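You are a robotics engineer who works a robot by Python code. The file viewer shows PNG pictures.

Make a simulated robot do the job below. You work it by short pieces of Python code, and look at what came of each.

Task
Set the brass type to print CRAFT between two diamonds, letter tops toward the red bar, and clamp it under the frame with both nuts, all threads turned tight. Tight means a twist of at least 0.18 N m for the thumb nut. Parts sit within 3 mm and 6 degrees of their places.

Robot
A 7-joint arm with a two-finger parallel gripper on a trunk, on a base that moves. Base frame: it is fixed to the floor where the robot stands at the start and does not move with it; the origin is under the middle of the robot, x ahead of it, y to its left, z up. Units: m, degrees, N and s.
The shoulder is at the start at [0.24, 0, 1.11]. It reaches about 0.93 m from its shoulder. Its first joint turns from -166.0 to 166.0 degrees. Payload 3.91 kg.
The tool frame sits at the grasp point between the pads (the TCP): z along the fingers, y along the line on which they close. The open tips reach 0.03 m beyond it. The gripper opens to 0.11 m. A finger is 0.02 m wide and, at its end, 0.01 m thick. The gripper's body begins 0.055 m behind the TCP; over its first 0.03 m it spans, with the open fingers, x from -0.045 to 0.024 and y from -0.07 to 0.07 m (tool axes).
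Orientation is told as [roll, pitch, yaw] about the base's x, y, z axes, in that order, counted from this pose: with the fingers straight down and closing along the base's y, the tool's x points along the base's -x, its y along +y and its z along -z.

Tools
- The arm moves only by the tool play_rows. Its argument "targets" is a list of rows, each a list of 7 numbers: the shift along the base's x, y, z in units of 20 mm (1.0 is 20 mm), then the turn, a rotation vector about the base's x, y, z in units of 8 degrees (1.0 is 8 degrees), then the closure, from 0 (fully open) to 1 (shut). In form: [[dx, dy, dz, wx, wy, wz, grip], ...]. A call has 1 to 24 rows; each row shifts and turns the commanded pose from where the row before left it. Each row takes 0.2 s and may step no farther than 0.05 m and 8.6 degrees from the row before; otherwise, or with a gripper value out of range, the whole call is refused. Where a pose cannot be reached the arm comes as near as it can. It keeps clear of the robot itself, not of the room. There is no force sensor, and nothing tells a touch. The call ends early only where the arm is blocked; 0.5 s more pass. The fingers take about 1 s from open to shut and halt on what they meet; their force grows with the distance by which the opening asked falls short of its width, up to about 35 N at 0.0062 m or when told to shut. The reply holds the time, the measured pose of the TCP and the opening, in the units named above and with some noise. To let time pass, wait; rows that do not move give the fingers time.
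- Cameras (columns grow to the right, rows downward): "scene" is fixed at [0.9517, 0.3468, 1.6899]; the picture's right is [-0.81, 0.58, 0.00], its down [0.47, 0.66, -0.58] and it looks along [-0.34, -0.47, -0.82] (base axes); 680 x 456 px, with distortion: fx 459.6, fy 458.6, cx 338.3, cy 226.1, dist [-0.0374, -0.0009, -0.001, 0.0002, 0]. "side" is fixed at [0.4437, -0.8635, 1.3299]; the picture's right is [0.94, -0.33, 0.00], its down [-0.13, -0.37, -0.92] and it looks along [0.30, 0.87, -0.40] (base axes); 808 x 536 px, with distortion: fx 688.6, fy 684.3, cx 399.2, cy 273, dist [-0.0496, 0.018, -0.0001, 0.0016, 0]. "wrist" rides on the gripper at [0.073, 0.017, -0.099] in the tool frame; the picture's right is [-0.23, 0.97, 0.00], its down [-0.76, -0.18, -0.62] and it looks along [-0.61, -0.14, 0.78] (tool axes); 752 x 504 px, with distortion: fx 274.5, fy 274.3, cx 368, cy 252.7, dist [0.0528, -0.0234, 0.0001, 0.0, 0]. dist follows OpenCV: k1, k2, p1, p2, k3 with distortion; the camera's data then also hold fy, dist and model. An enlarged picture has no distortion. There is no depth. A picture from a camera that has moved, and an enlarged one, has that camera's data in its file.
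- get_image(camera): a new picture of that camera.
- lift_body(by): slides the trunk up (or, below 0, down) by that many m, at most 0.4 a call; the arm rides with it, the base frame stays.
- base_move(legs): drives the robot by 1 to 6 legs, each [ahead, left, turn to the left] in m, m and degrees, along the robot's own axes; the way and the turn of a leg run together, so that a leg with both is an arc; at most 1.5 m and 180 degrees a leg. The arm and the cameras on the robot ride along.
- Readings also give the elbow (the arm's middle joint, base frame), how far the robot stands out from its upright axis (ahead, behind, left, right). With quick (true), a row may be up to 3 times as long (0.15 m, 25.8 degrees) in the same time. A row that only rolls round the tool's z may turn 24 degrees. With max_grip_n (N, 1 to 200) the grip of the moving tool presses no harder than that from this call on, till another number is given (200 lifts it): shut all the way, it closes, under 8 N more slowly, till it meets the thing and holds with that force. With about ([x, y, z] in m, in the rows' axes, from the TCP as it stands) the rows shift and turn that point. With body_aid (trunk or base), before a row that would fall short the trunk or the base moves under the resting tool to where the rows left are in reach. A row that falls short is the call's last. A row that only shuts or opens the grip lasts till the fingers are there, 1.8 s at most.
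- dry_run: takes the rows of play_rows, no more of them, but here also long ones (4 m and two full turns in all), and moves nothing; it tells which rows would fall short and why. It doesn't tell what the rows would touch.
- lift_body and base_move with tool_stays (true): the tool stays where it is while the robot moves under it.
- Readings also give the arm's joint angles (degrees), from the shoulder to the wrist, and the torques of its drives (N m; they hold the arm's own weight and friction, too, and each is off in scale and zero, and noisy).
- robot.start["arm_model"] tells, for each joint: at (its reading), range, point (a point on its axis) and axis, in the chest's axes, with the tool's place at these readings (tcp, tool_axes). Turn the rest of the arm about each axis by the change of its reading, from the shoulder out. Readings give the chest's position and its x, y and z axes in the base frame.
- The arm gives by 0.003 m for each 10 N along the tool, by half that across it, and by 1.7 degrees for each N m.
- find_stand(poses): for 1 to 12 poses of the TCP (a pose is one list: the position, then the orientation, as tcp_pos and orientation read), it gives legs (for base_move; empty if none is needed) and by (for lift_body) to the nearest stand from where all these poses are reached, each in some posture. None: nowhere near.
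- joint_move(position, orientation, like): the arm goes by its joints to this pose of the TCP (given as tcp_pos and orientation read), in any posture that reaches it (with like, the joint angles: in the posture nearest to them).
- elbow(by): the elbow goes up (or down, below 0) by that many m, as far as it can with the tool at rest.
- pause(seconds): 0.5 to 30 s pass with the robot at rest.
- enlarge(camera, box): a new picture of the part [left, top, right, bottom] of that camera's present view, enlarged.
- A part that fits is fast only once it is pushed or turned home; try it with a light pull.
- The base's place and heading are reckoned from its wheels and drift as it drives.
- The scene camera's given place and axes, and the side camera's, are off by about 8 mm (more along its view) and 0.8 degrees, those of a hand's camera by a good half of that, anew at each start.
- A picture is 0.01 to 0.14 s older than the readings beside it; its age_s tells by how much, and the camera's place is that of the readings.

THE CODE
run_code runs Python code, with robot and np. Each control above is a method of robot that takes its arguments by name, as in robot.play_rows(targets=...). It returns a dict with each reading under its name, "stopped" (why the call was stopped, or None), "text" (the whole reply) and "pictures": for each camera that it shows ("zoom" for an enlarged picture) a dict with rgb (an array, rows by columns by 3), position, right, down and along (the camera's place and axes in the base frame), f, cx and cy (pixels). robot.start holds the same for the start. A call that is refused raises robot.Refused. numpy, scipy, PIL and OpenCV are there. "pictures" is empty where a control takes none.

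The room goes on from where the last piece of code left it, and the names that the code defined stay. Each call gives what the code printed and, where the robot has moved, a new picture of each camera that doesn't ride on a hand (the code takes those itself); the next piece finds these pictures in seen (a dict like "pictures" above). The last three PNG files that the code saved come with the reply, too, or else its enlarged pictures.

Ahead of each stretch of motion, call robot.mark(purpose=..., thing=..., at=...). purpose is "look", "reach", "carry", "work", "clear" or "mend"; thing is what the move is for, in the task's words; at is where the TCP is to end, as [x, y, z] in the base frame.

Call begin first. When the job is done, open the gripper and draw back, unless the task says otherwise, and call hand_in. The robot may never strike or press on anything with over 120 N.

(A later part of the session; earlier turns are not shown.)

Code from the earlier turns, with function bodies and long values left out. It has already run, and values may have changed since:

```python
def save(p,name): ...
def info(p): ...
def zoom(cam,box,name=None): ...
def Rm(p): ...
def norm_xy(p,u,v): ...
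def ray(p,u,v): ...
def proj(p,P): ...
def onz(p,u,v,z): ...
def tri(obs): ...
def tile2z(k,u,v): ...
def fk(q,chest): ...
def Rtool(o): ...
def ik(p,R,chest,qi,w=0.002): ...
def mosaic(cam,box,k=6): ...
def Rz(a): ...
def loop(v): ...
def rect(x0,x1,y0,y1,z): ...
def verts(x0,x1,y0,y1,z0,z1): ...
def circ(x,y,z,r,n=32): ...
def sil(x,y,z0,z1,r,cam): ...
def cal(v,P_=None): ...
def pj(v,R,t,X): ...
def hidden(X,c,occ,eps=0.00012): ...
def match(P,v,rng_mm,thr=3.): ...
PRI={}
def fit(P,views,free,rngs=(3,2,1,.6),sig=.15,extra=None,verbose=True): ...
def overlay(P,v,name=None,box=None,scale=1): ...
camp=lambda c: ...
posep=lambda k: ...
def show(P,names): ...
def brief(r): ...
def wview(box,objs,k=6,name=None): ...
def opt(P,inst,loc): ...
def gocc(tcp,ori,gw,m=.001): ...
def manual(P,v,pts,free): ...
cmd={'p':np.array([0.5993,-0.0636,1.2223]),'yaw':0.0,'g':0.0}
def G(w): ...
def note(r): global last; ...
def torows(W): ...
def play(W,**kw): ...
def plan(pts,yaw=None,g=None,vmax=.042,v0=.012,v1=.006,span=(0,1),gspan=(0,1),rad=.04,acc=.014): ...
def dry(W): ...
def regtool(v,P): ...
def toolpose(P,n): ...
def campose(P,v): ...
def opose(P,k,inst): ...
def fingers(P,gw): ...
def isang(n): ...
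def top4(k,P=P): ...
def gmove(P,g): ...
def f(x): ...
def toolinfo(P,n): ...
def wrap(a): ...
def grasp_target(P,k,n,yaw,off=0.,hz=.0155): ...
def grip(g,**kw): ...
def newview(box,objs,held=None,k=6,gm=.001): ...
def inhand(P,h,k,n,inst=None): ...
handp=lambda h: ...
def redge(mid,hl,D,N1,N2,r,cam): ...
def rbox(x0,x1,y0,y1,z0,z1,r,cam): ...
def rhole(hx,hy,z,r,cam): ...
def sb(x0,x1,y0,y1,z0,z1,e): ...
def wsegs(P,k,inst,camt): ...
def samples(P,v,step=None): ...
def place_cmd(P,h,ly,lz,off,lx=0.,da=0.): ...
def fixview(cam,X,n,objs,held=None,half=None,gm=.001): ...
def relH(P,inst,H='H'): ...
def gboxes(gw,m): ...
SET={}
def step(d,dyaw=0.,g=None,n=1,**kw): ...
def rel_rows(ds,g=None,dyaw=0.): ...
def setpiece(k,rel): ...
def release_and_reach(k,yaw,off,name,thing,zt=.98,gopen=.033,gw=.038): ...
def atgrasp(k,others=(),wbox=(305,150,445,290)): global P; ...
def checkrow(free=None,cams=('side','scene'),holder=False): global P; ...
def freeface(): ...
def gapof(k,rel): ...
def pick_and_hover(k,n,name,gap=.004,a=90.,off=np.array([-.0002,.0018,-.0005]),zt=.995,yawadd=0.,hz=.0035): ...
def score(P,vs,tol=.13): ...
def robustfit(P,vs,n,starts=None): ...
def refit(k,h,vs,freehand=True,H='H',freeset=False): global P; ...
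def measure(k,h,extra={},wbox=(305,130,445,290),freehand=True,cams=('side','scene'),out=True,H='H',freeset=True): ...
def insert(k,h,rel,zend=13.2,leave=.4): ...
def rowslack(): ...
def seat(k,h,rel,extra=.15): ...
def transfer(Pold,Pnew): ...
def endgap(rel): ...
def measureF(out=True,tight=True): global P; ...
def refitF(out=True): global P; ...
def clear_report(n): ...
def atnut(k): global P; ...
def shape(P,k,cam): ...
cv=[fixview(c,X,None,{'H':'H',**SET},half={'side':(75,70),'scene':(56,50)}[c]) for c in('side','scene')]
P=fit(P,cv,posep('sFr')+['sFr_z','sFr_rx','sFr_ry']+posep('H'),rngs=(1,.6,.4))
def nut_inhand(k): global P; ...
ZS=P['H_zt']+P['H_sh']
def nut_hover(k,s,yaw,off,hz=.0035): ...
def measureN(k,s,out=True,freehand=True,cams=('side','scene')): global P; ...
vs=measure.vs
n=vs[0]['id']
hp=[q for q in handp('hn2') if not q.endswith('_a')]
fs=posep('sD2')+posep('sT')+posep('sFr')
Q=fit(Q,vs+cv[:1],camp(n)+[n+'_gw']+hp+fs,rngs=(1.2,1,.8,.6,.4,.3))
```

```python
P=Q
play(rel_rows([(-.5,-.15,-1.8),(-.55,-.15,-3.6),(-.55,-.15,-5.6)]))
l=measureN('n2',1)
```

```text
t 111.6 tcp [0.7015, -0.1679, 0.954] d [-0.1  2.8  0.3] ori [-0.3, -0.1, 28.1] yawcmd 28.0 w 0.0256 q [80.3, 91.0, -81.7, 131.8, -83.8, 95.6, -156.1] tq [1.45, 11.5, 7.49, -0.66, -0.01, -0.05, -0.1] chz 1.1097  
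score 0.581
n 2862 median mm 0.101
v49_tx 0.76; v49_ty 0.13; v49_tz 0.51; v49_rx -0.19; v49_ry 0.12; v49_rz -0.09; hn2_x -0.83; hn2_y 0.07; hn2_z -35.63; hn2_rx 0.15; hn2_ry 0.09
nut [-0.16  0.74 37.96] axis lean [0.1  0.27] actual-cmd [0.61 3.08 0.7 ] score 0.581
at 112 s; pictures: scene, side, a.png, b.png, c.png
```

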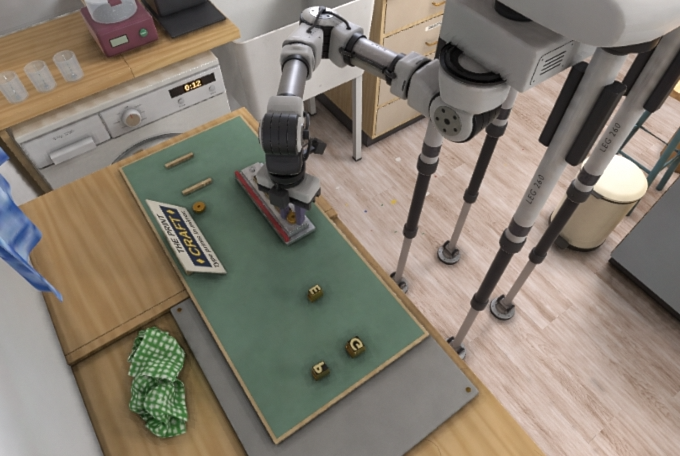

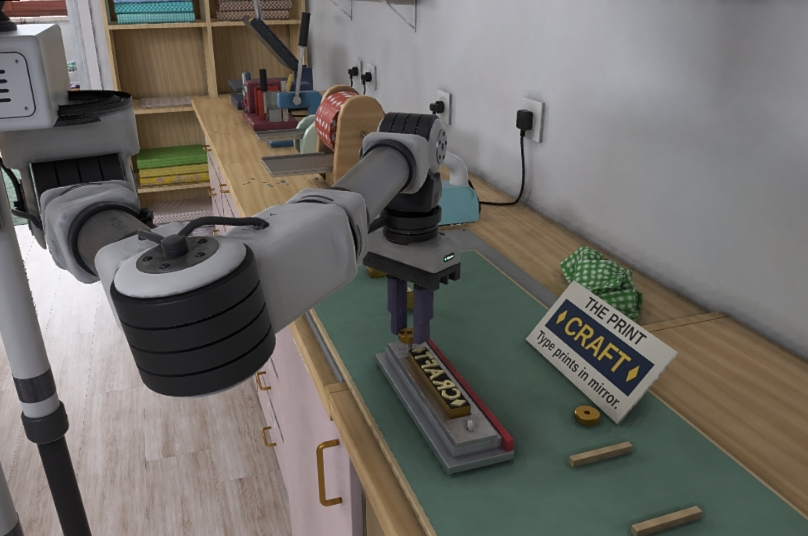

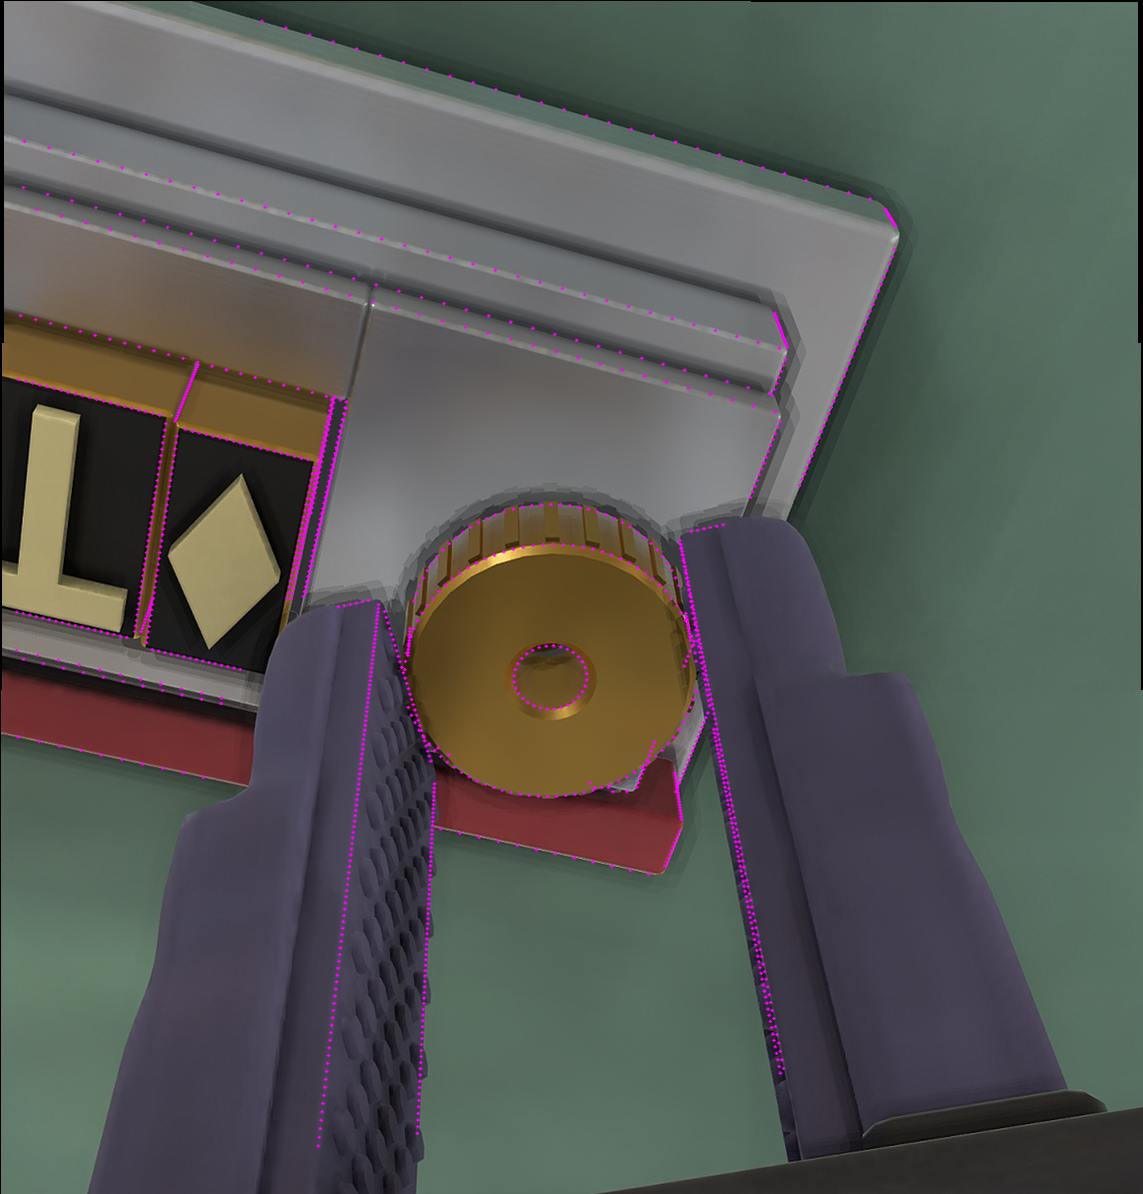

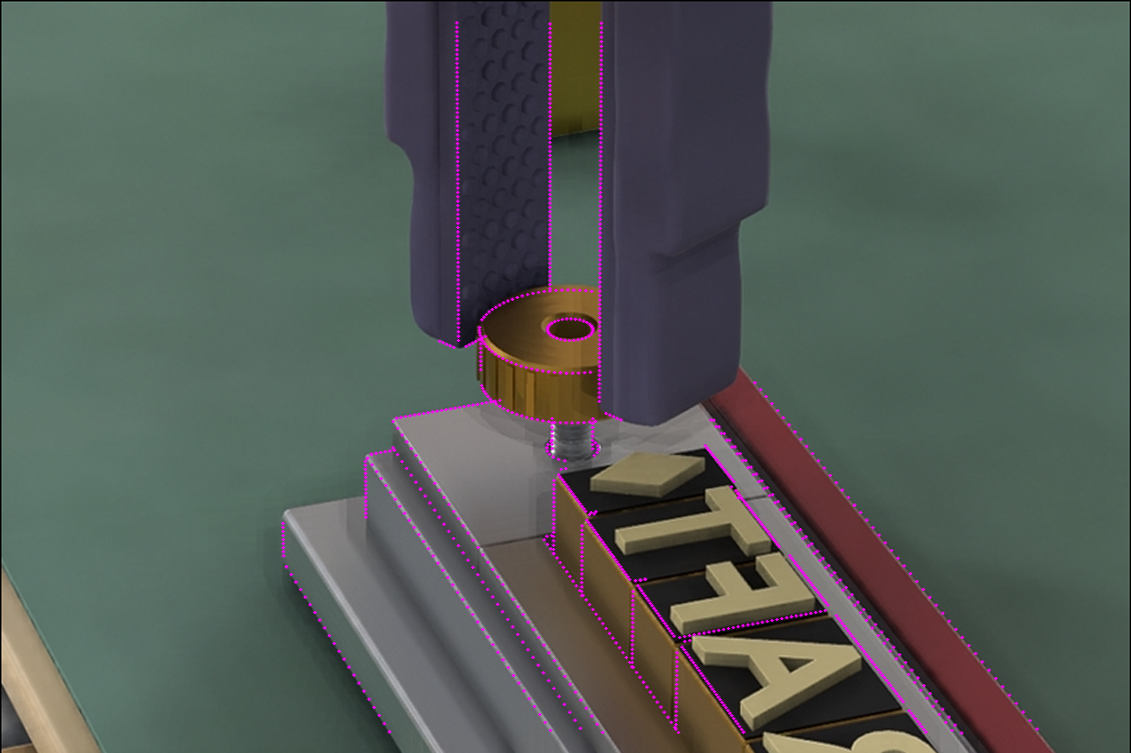

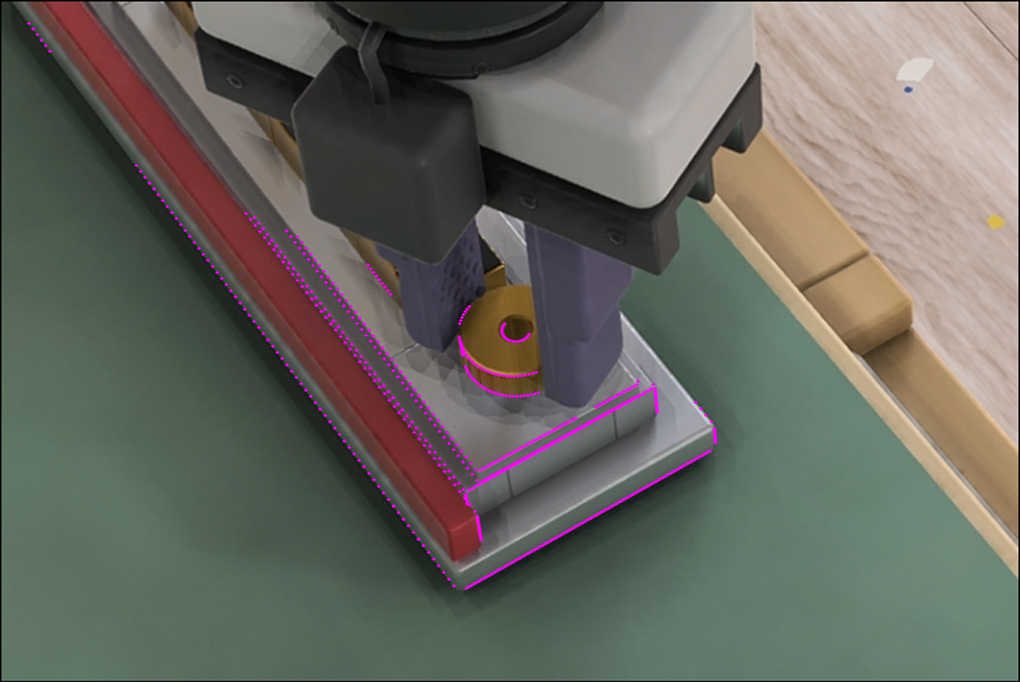

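```python
def screw_rows(h,dyaw,d=(0,0,0),per=8.4,g=None):
    hv=np.array([P[h+'_x'],P[h+'_y'],0]) if h else np.zeros(3); C=cmd['p']+Rz(cmd['yaw'])@hv; N=int(np.ceil(abs(dyaw)/per)); g=cmd['g'] if g is None else g; W=[]
    for i in range(1,N+1):
        y=cmd['yaw']+dyaw*i/N; W.append([*(C+np.array(d)/1000*i/N-Rz(y)@hv),y,g])
    return W
robot.mark(purpose='work',thing='first nut',at=(cmd['p']-[0,0,.003]).tolist())
W=screw_rows('hn2',-92,(0.1,-.7,-.9))
W+=[[*(np.array(W[-1][:3])-[0,0,.002]),W[-1][3],1.]]
play(W)
l=measureN('n2',1)
```

```text
t 114.3 tcp [0.7019, -0.1699, 0.9516] d [0.7 2.6 0.8] ori [0.0, -0.1, -63.7] yawcmd -64.0 w 0.0256 q [81.3, 96.1, -84.4, 131.9, -81.9, 90.1, -65.5] tq [0.88, 11.46, 7.57, -1.61, -0.15, 0.2, -0.13] chz 1.1097  
score 0.598
n 2709 median mm 0.087
v50_tx -0.01; v50_ty 0.07; v50_tz 0.45; v50_rx 0.07; v50_ry 0.01; v50_rz -0.16; hn2_x -0.95; hn2_y 0.20; hn2_z -35.62; hn2_rx 0.64; hn2_ry 0.12
nut [-0.21 -0.16 34.67] axis lean [-0.59 -0.34] actual-cmd [0.39 2.52 0.3 ] score 0.602
at 114 s; pictures: scene, side, a.png, b.png, c.png
```

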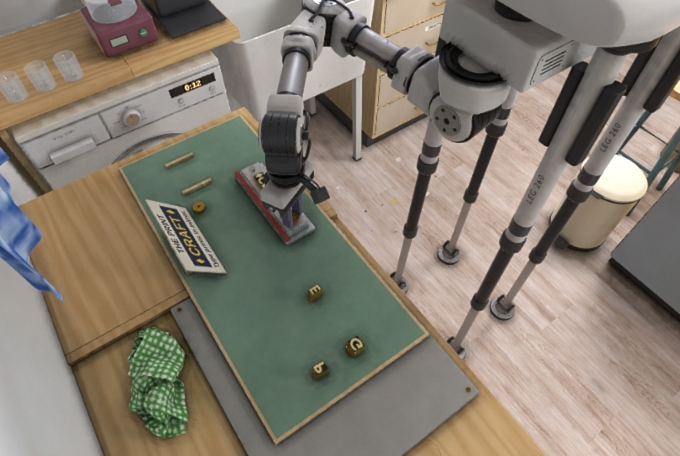

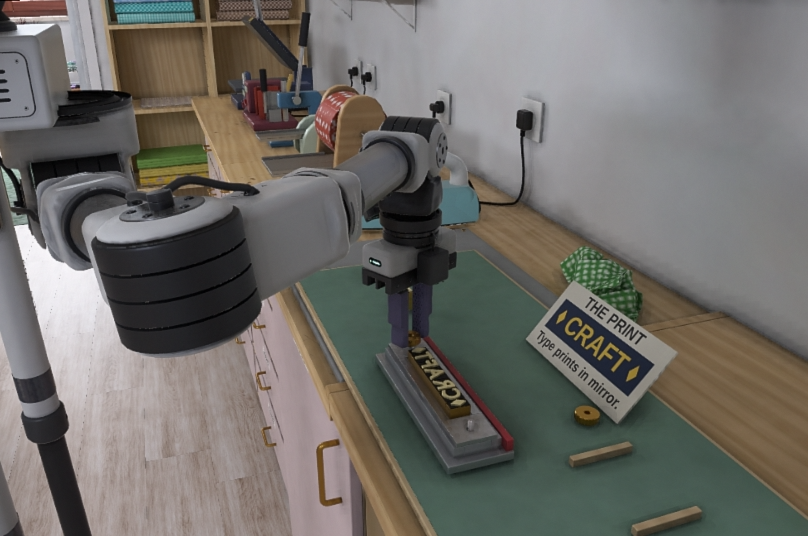

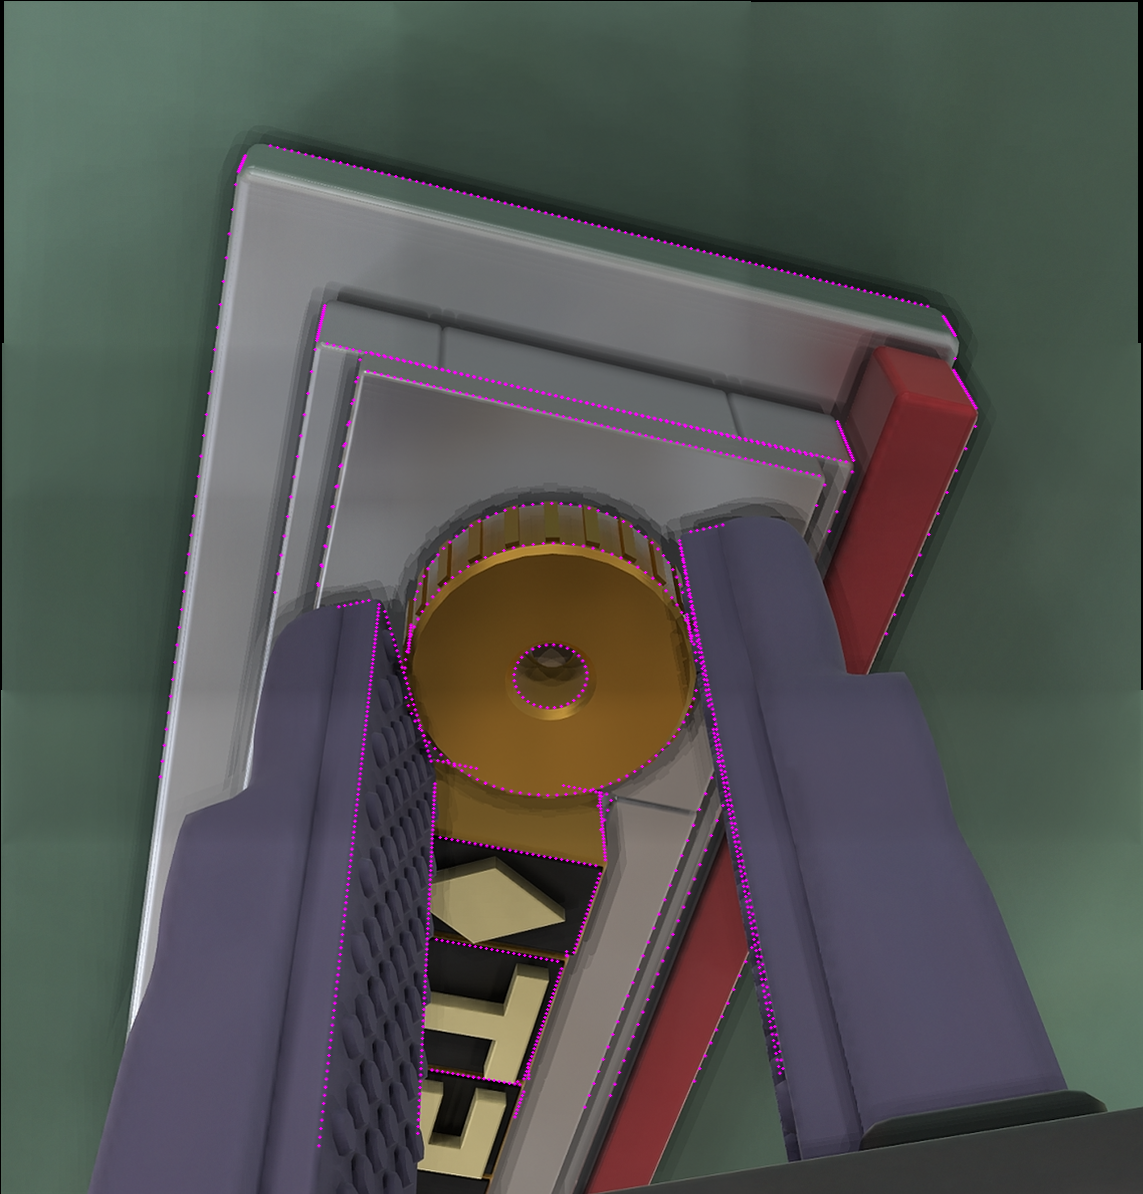

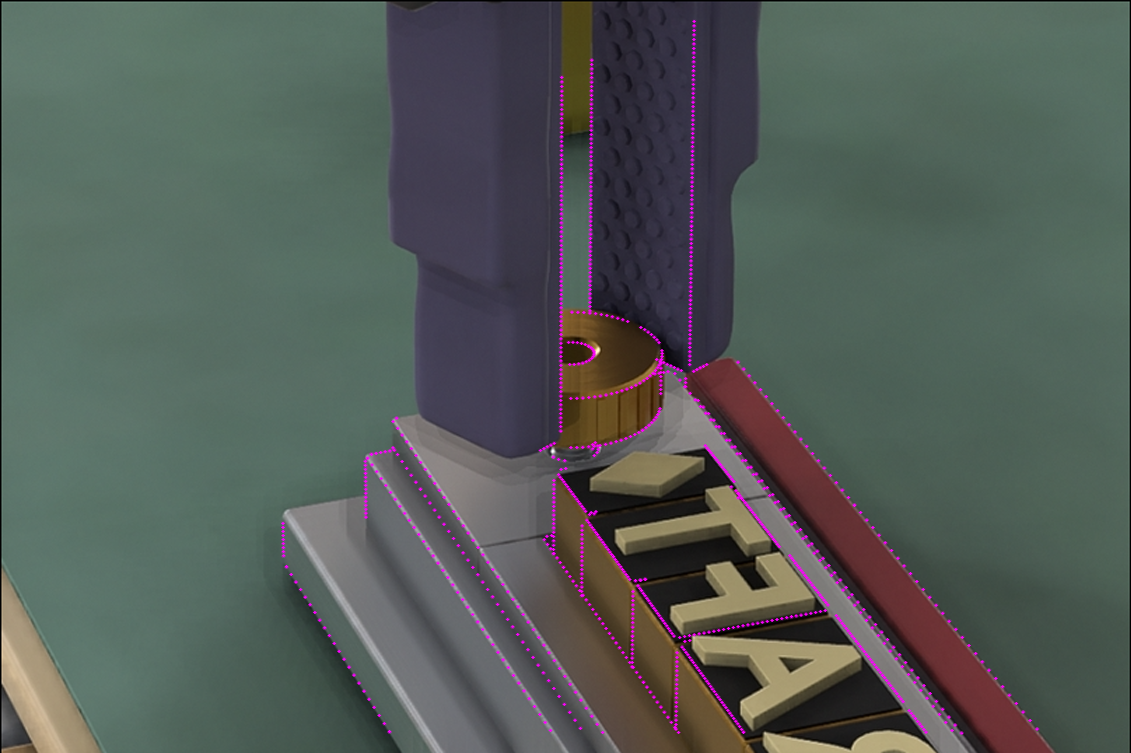

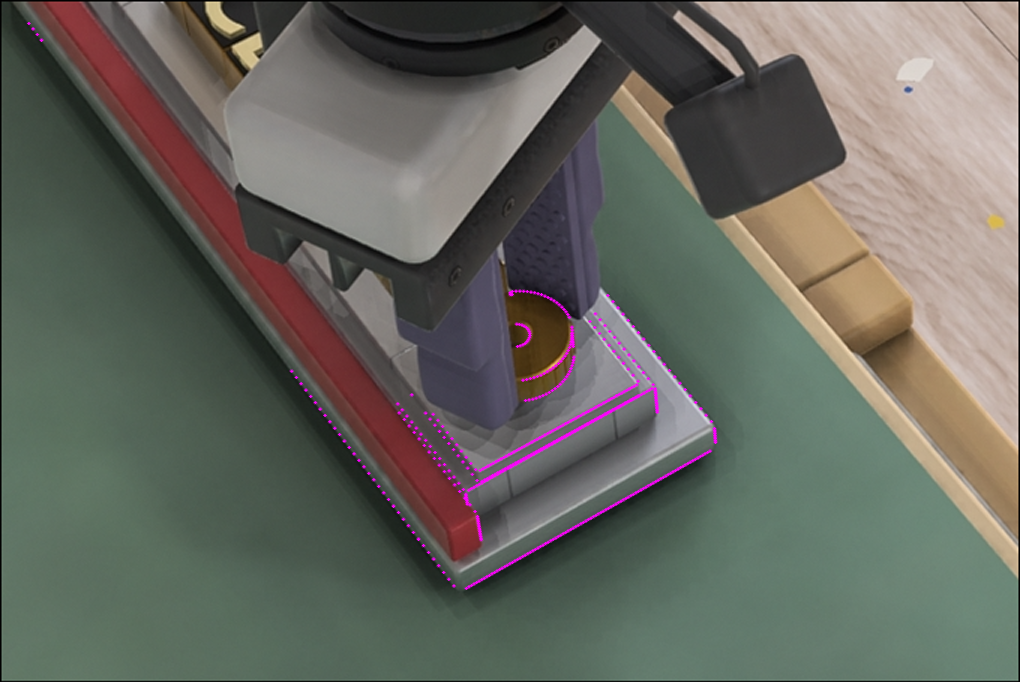

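```python
play(rel_rows([(.1,.1,-2),(.1,.1,-4)]))
l=measureN('n2',1,out=False); overlay(P,measure.vs[0],'a.png',[300,400,850,950],1.8); overlay(P,measure.vs[1],'b.png',[230,130,600,400],3)
```

```text
t 114.8 tcp [0.7009, -0.1688, 0.9497] d [-0.4  3.6  2.9] ori [0.1, -0.1, -63.7] yawcmd -64.0 w 0.0256 q [81.2, 96.0, -84.6, 131.8, -82.0, 90.0, -65.5] tq [0.87, 10.79, 5.72, -1.11, -0.14, 0.16, -0.02] chz 1.1099  
score 0.587
n 2668 median mm 0.09
v51_tx 0.75; v51_ty -0.31; v51_tz 0.31; v51_rx -0.01; v51_ry -0.01; v51_rz -0.11; hn2_x -1.02; hn2_y 0.22; hn2_z -35.77; hn2_rx 0.74; hn2_ry 0.04
nut [ 0.06  0.16 33.35] axis lean [-0.75 -0.29] actual-cmd [0.54 2.68 3.13] score 0.601
at 115 s; pictures: scene, side, a.png, b.png
```

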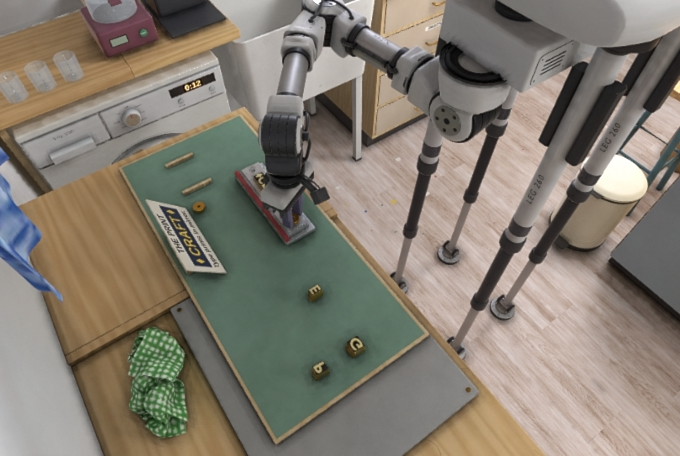

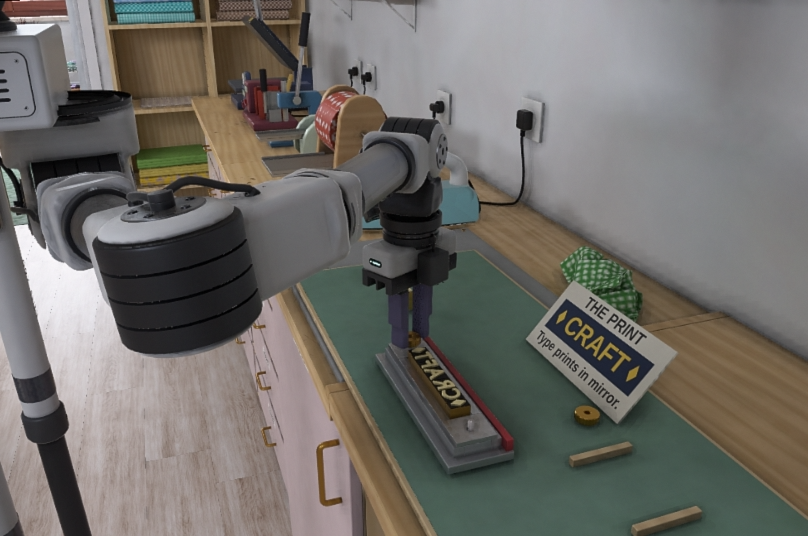

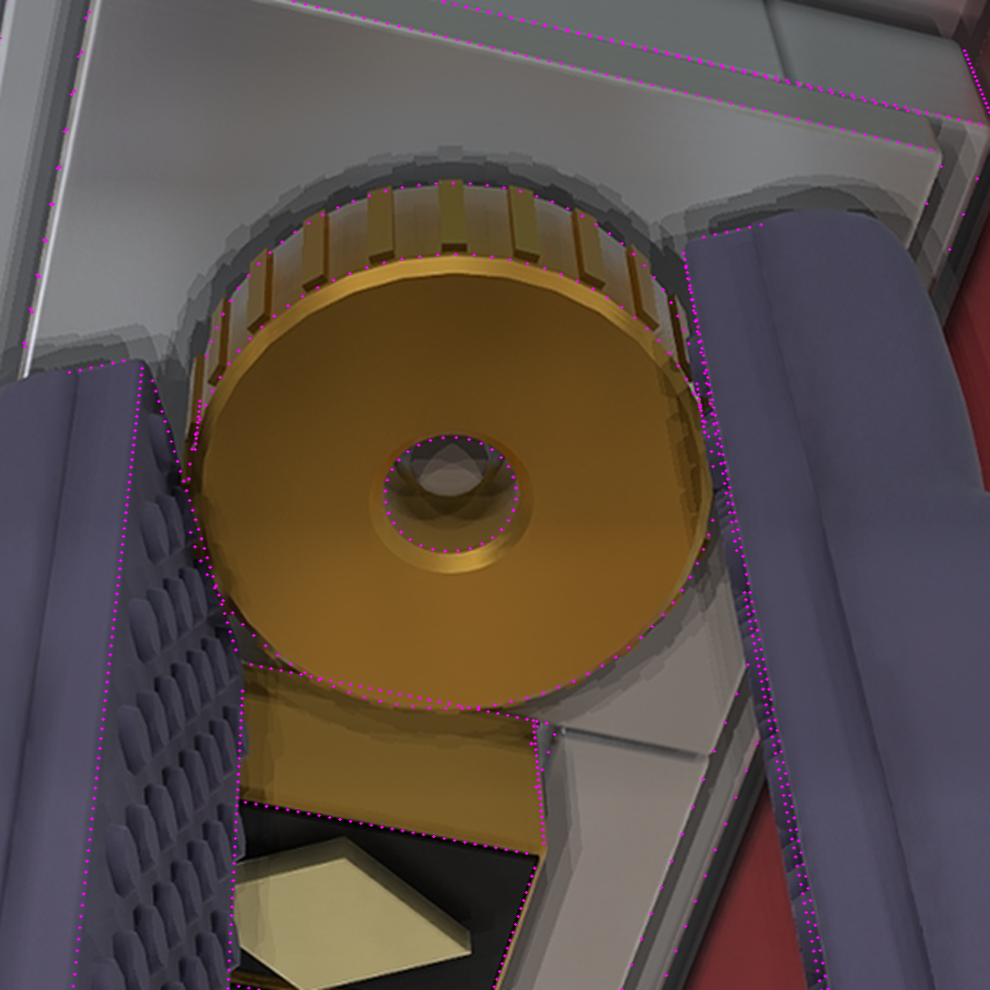

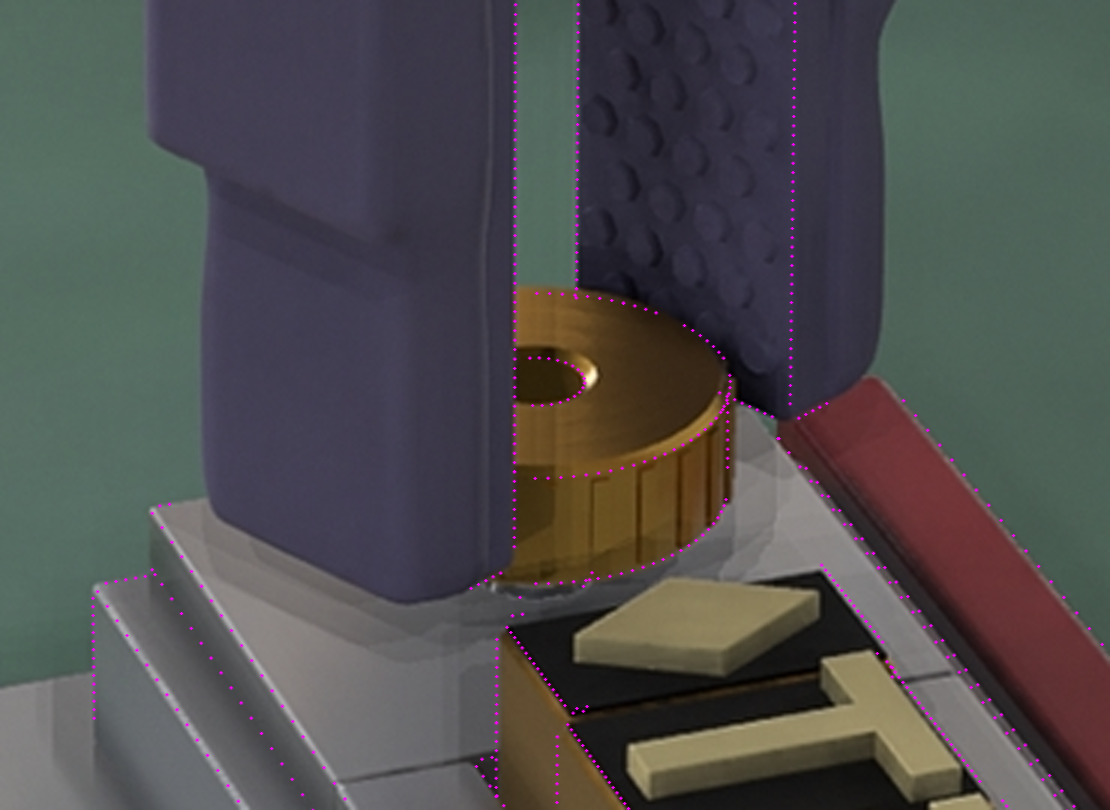

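```python
play(screw_rows('hn2',-60,(0,0,0)))
l=measureN('n2',1,out=False); overlay(P,measure.vs[0],'a.png',[300,400,850,950],1.8); overlay(P,measure.vs[1],'b.png',[230,130,600,400],3)
```

```text
t 116.8 tcp [0.7, -0.1688, 0.9509] d [-0.3  3.3  4.1] ori [0.0, 0.1, -123.4] yawcmd -124.0 w 0.0256 q [81.8, 99.4, -85.9, 132.0, -80.3, 86.6, -6.2] tq [2.39, 11.52, 4.65, -0.47, -0.14, 0.55, -0.16] chz 1.1069  
score 0.539
n 3049 median mm 0.109
v52_tx 1.02; v52_ty 0.18; v52_tz -0.44; v52_rx -0.09; v52_ry -0.10; v52_rz 0.47; hn2_x -1.08; hn2_y 0.05; hn2_z -35.73; hn2_rx 0.00; hn2_ry 0.42
nut [ 0.11  0.21 33.15] axis lean [-0.47 -0.3 ] actual-cmd [0.63 2.55 2.89] score 0.54
at 117 s; pictures: scene, side, a.png, b.png
```

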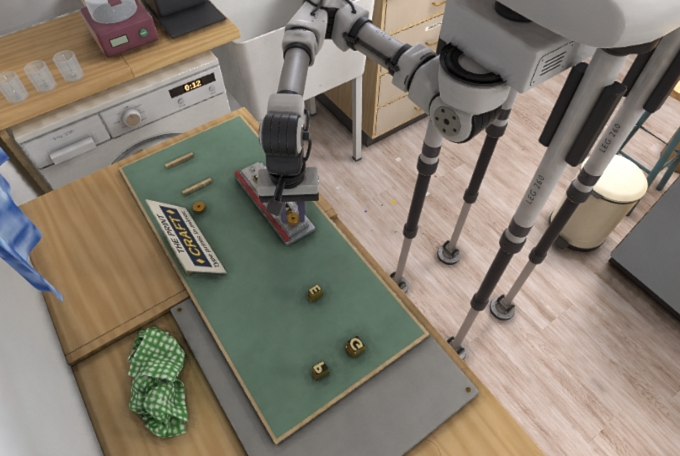

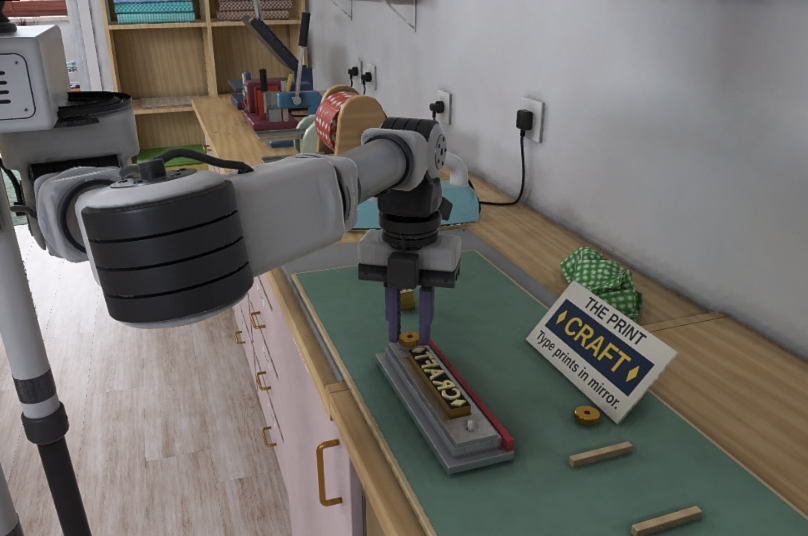

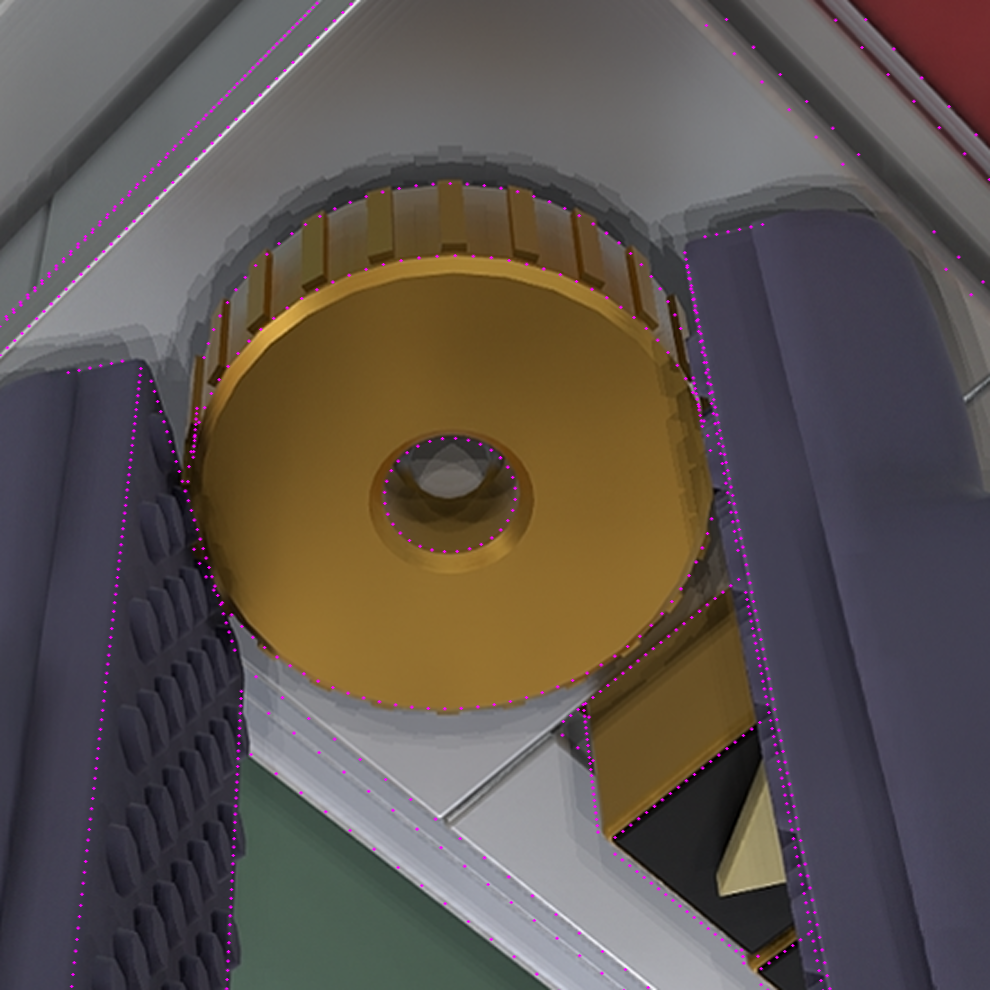

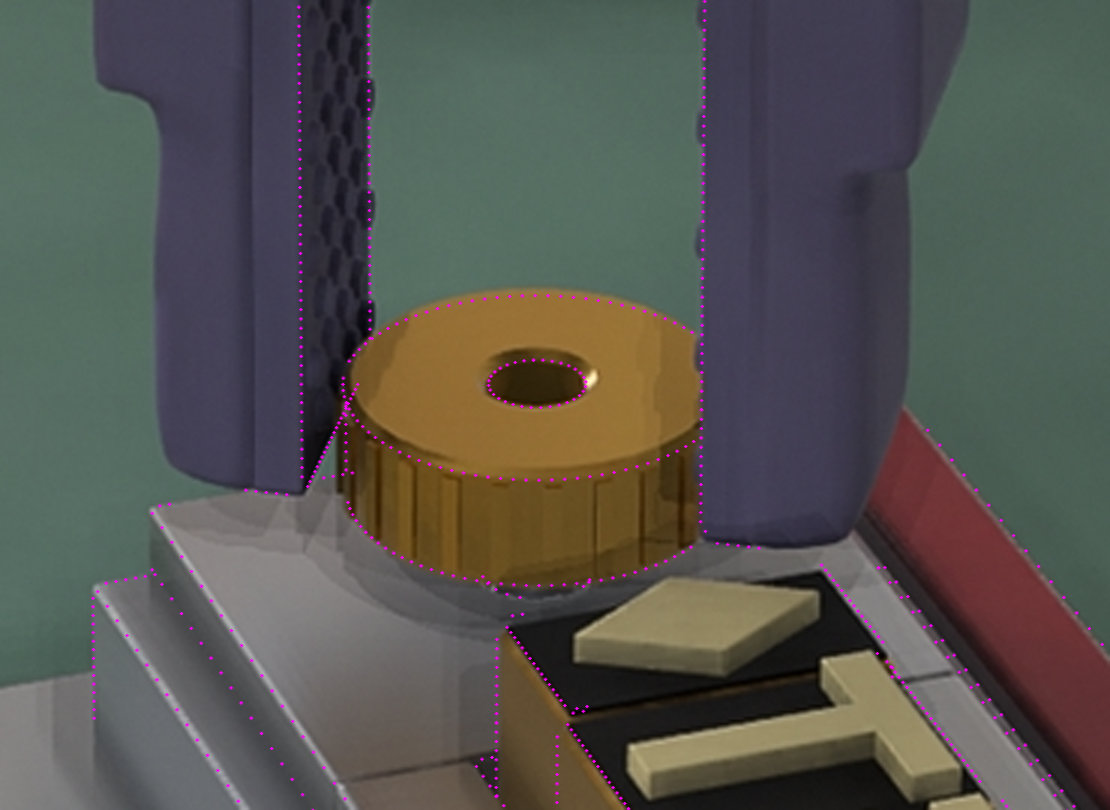

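```python
def roll(p,y0,y1,g,per=23.7):
    N=int(np.ceil(abs(y1-y0)/per)); return [[*p,y0+(y1-y0)*i/N,g] for i in range(1,N+1)]
GT=G(.009)
c=cmd['p'].copy(); y=cmd['yaw']; go=G(.031)
up=c+np.array([.6,.8,11.0])/1000; dn=c+np.array([.6,.8,5.0])/1000
robot.mark(purpose='work',thing='first nut',at=dn.tolist())
W=[[*(c+[0,0,.002]),y,1.],[*(c+[0,0,.002]),y,go],[*(c+[.0004,.0005,.008]),y,go],[*up,y,go]]
B=roll(up,y,35.,GT); B[0][4]=go
W+=B+[[*((up+dn)/2),35.,GT],[*dn,35.,GT]]
play(W)
def nutheight(k,s,n=None,out=True):
    "height of the nut on its stud, from the two fixed cameras"
    global P
    inst='t'+k; X=opt(P,'H',(0,s*P['H_sd']/2,0))
    if inst+'_z' not in P: P[inst+'_z']=.033
    P[inst+'_x'],P[inst+'_y']=X[:2]; P[inst+'_a']=0.
    objs={'H':'H',**{q:i for q,i in SET.items() if q!=k},k:inst}
    v=newview([285,100,475,300],objs,k=4); n=v['id']
    vs=[v]+[fixview(c,X+[0,0,.04],n,objs) for c in('side','scene')]; vs[2]['skip']=('fg',); measure.vs=vs
    for u in vs: u['skip']=tuple(u.get('skip',()))+(k,)
    P=robustfit(P,vs,n,starts=[(0,0,0),(1.3,0,.5),(-1.,0,.5),(.5,1.3,.5),(.5,-1.3,.5)])
    for u in vs: u['skip']=u['skip'][:-1]
    only=[dict(u,skip=tuple(q for q in u['objs'] if q!=k)) for u in vs]
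    zs=np.arange(.028,.0345,.0001); sc=[score(dict(P,**{inst+'_z':z}),only) for z in zs]; P[inst+'_z']=float(zs[np.argmax(sc)])
    P=fit(P,only,[inst+'_z'],rngs=(.4,.3),verbose=False)
    Rt,tt=toolpose(P,n); tip=(tt+Rt@[0,0,.03]-X)*1000
    print('nut z',round(P[inst+'_z']*1000,2),'score',round(max(sc),2),'tips',np.round(tip,2),'tips above nut base',round(tip[2]-P[inst+'_z']*1000,2),'actual-cmd',np.round((tt-cmd['p'])*1000,2))
    if out: overlay(P,vs[0],'a.png',None,1.4); overlay(P,vs[1],'b.png',[200,100,620,420],2.6)
    return P[inst+'_z']*1000,tip
z,tip=nutheight('n2',1)
```

```text
t 120.4 tcp [0.7001, -0.1701, 0.9553] d [-0.8  1.2  3.5] ori [0.1, -0.1, 35.6] yawcmd 35.0 w 0.0101 q [80.6, 90.6, -81.1, 131.9, -83.6, 96.2, -163.8] tq [1.11, 11.15, 5.65, -1.25, -0.11, 0.17, -0.01] chz 1.107  
score 0.559
nut z 33.05 score 0.67 tips [-0.97 -0.15 44.18] tips above nut base 11.14 actual-cmd [-0.33  2.34  3.2 ]
at 120 s; pictures: scene, side, a.png, b.png
```

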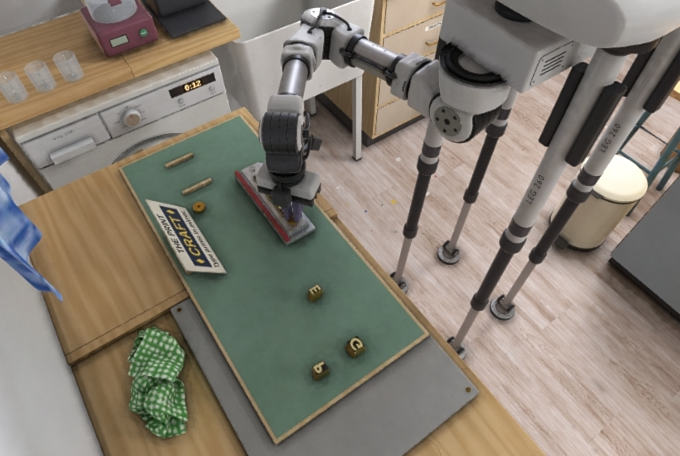

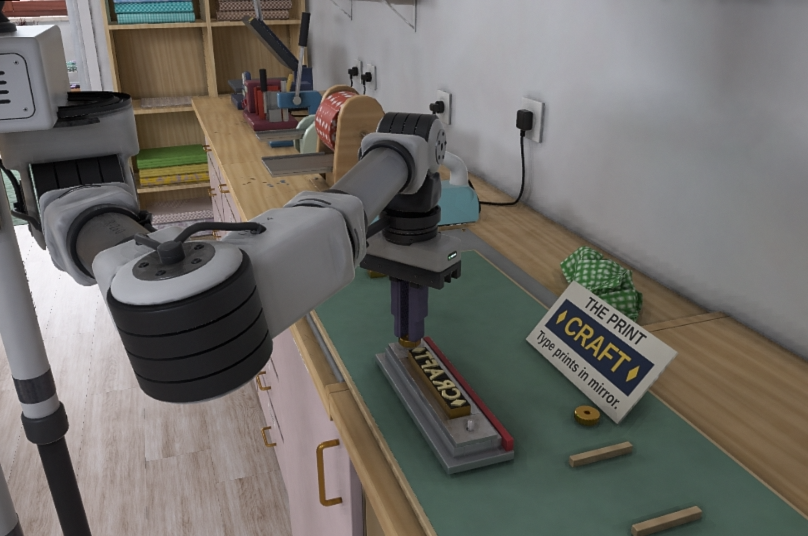

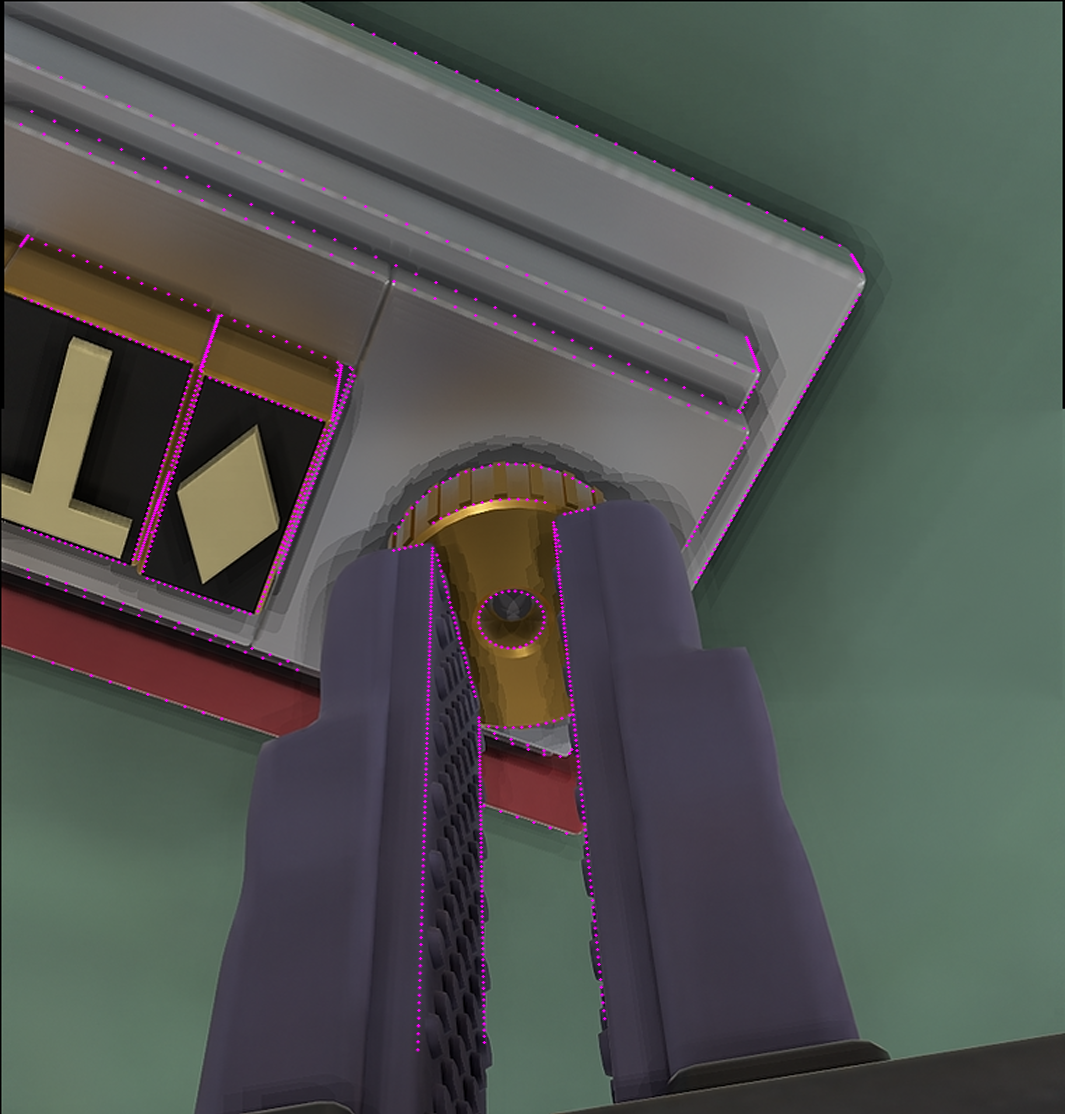

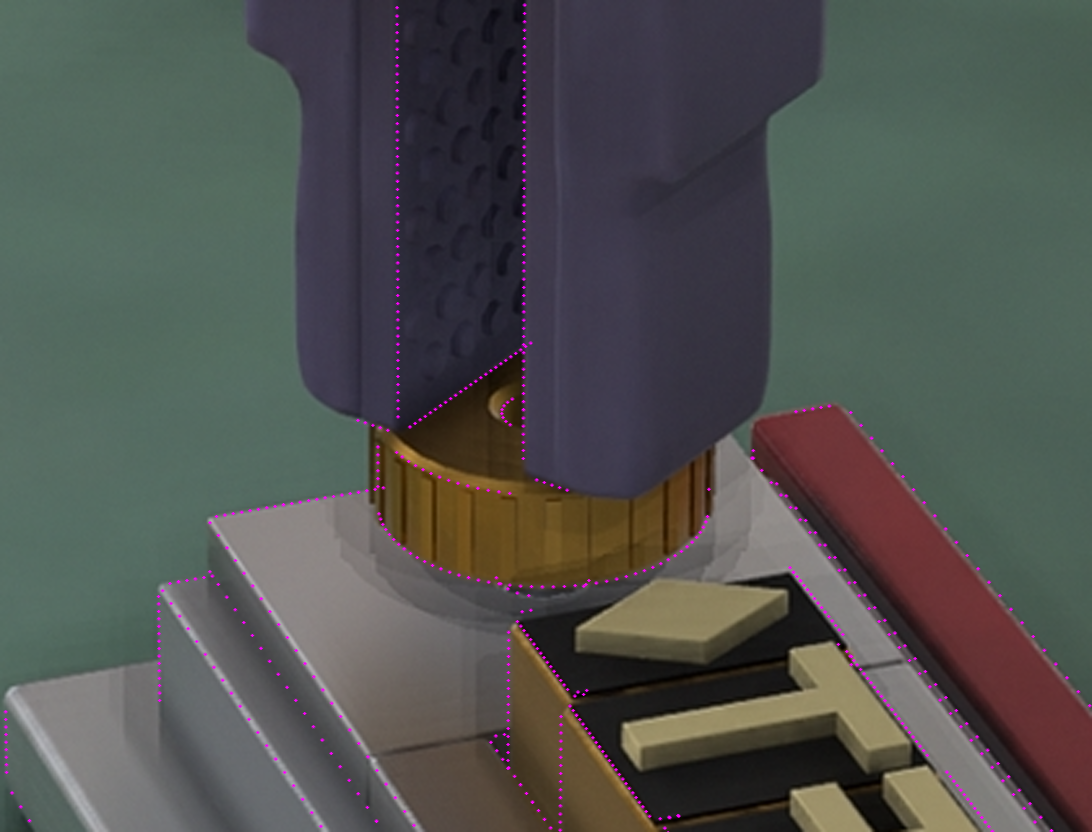

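```python
p=cmd['p']+[.0005,0,-.0006]
play([[*p,cmd['yaw']-6,GT]]+roll(p,cmd['yaw']-6,-295.,GT))
z,tip=nutheight('n2',1)
```

```text
t 123.9 tcp [0.7011, -0.1681, 0.9541] d [-0.3  3.2  2.9] ori [0.0, 0.0, 65.5] yawcmd -295.0 w 0.0096 q [82.0, 112.2, -90.9, 131.8, -73.7, 74.8, 161.9] tq [1.07, 10.59, 4.98, -2.06, -0.16, -0.01, -0.02] chz 1.1089  
score 0.523
nut z 32.22 score 0.54 tips [-0.08 -0.43 43.19] tips above nut base 10.97 actual-cmd [0.13 2.07 2.81]
at 124 s; pictures: scene, side, a.png, b.png
```

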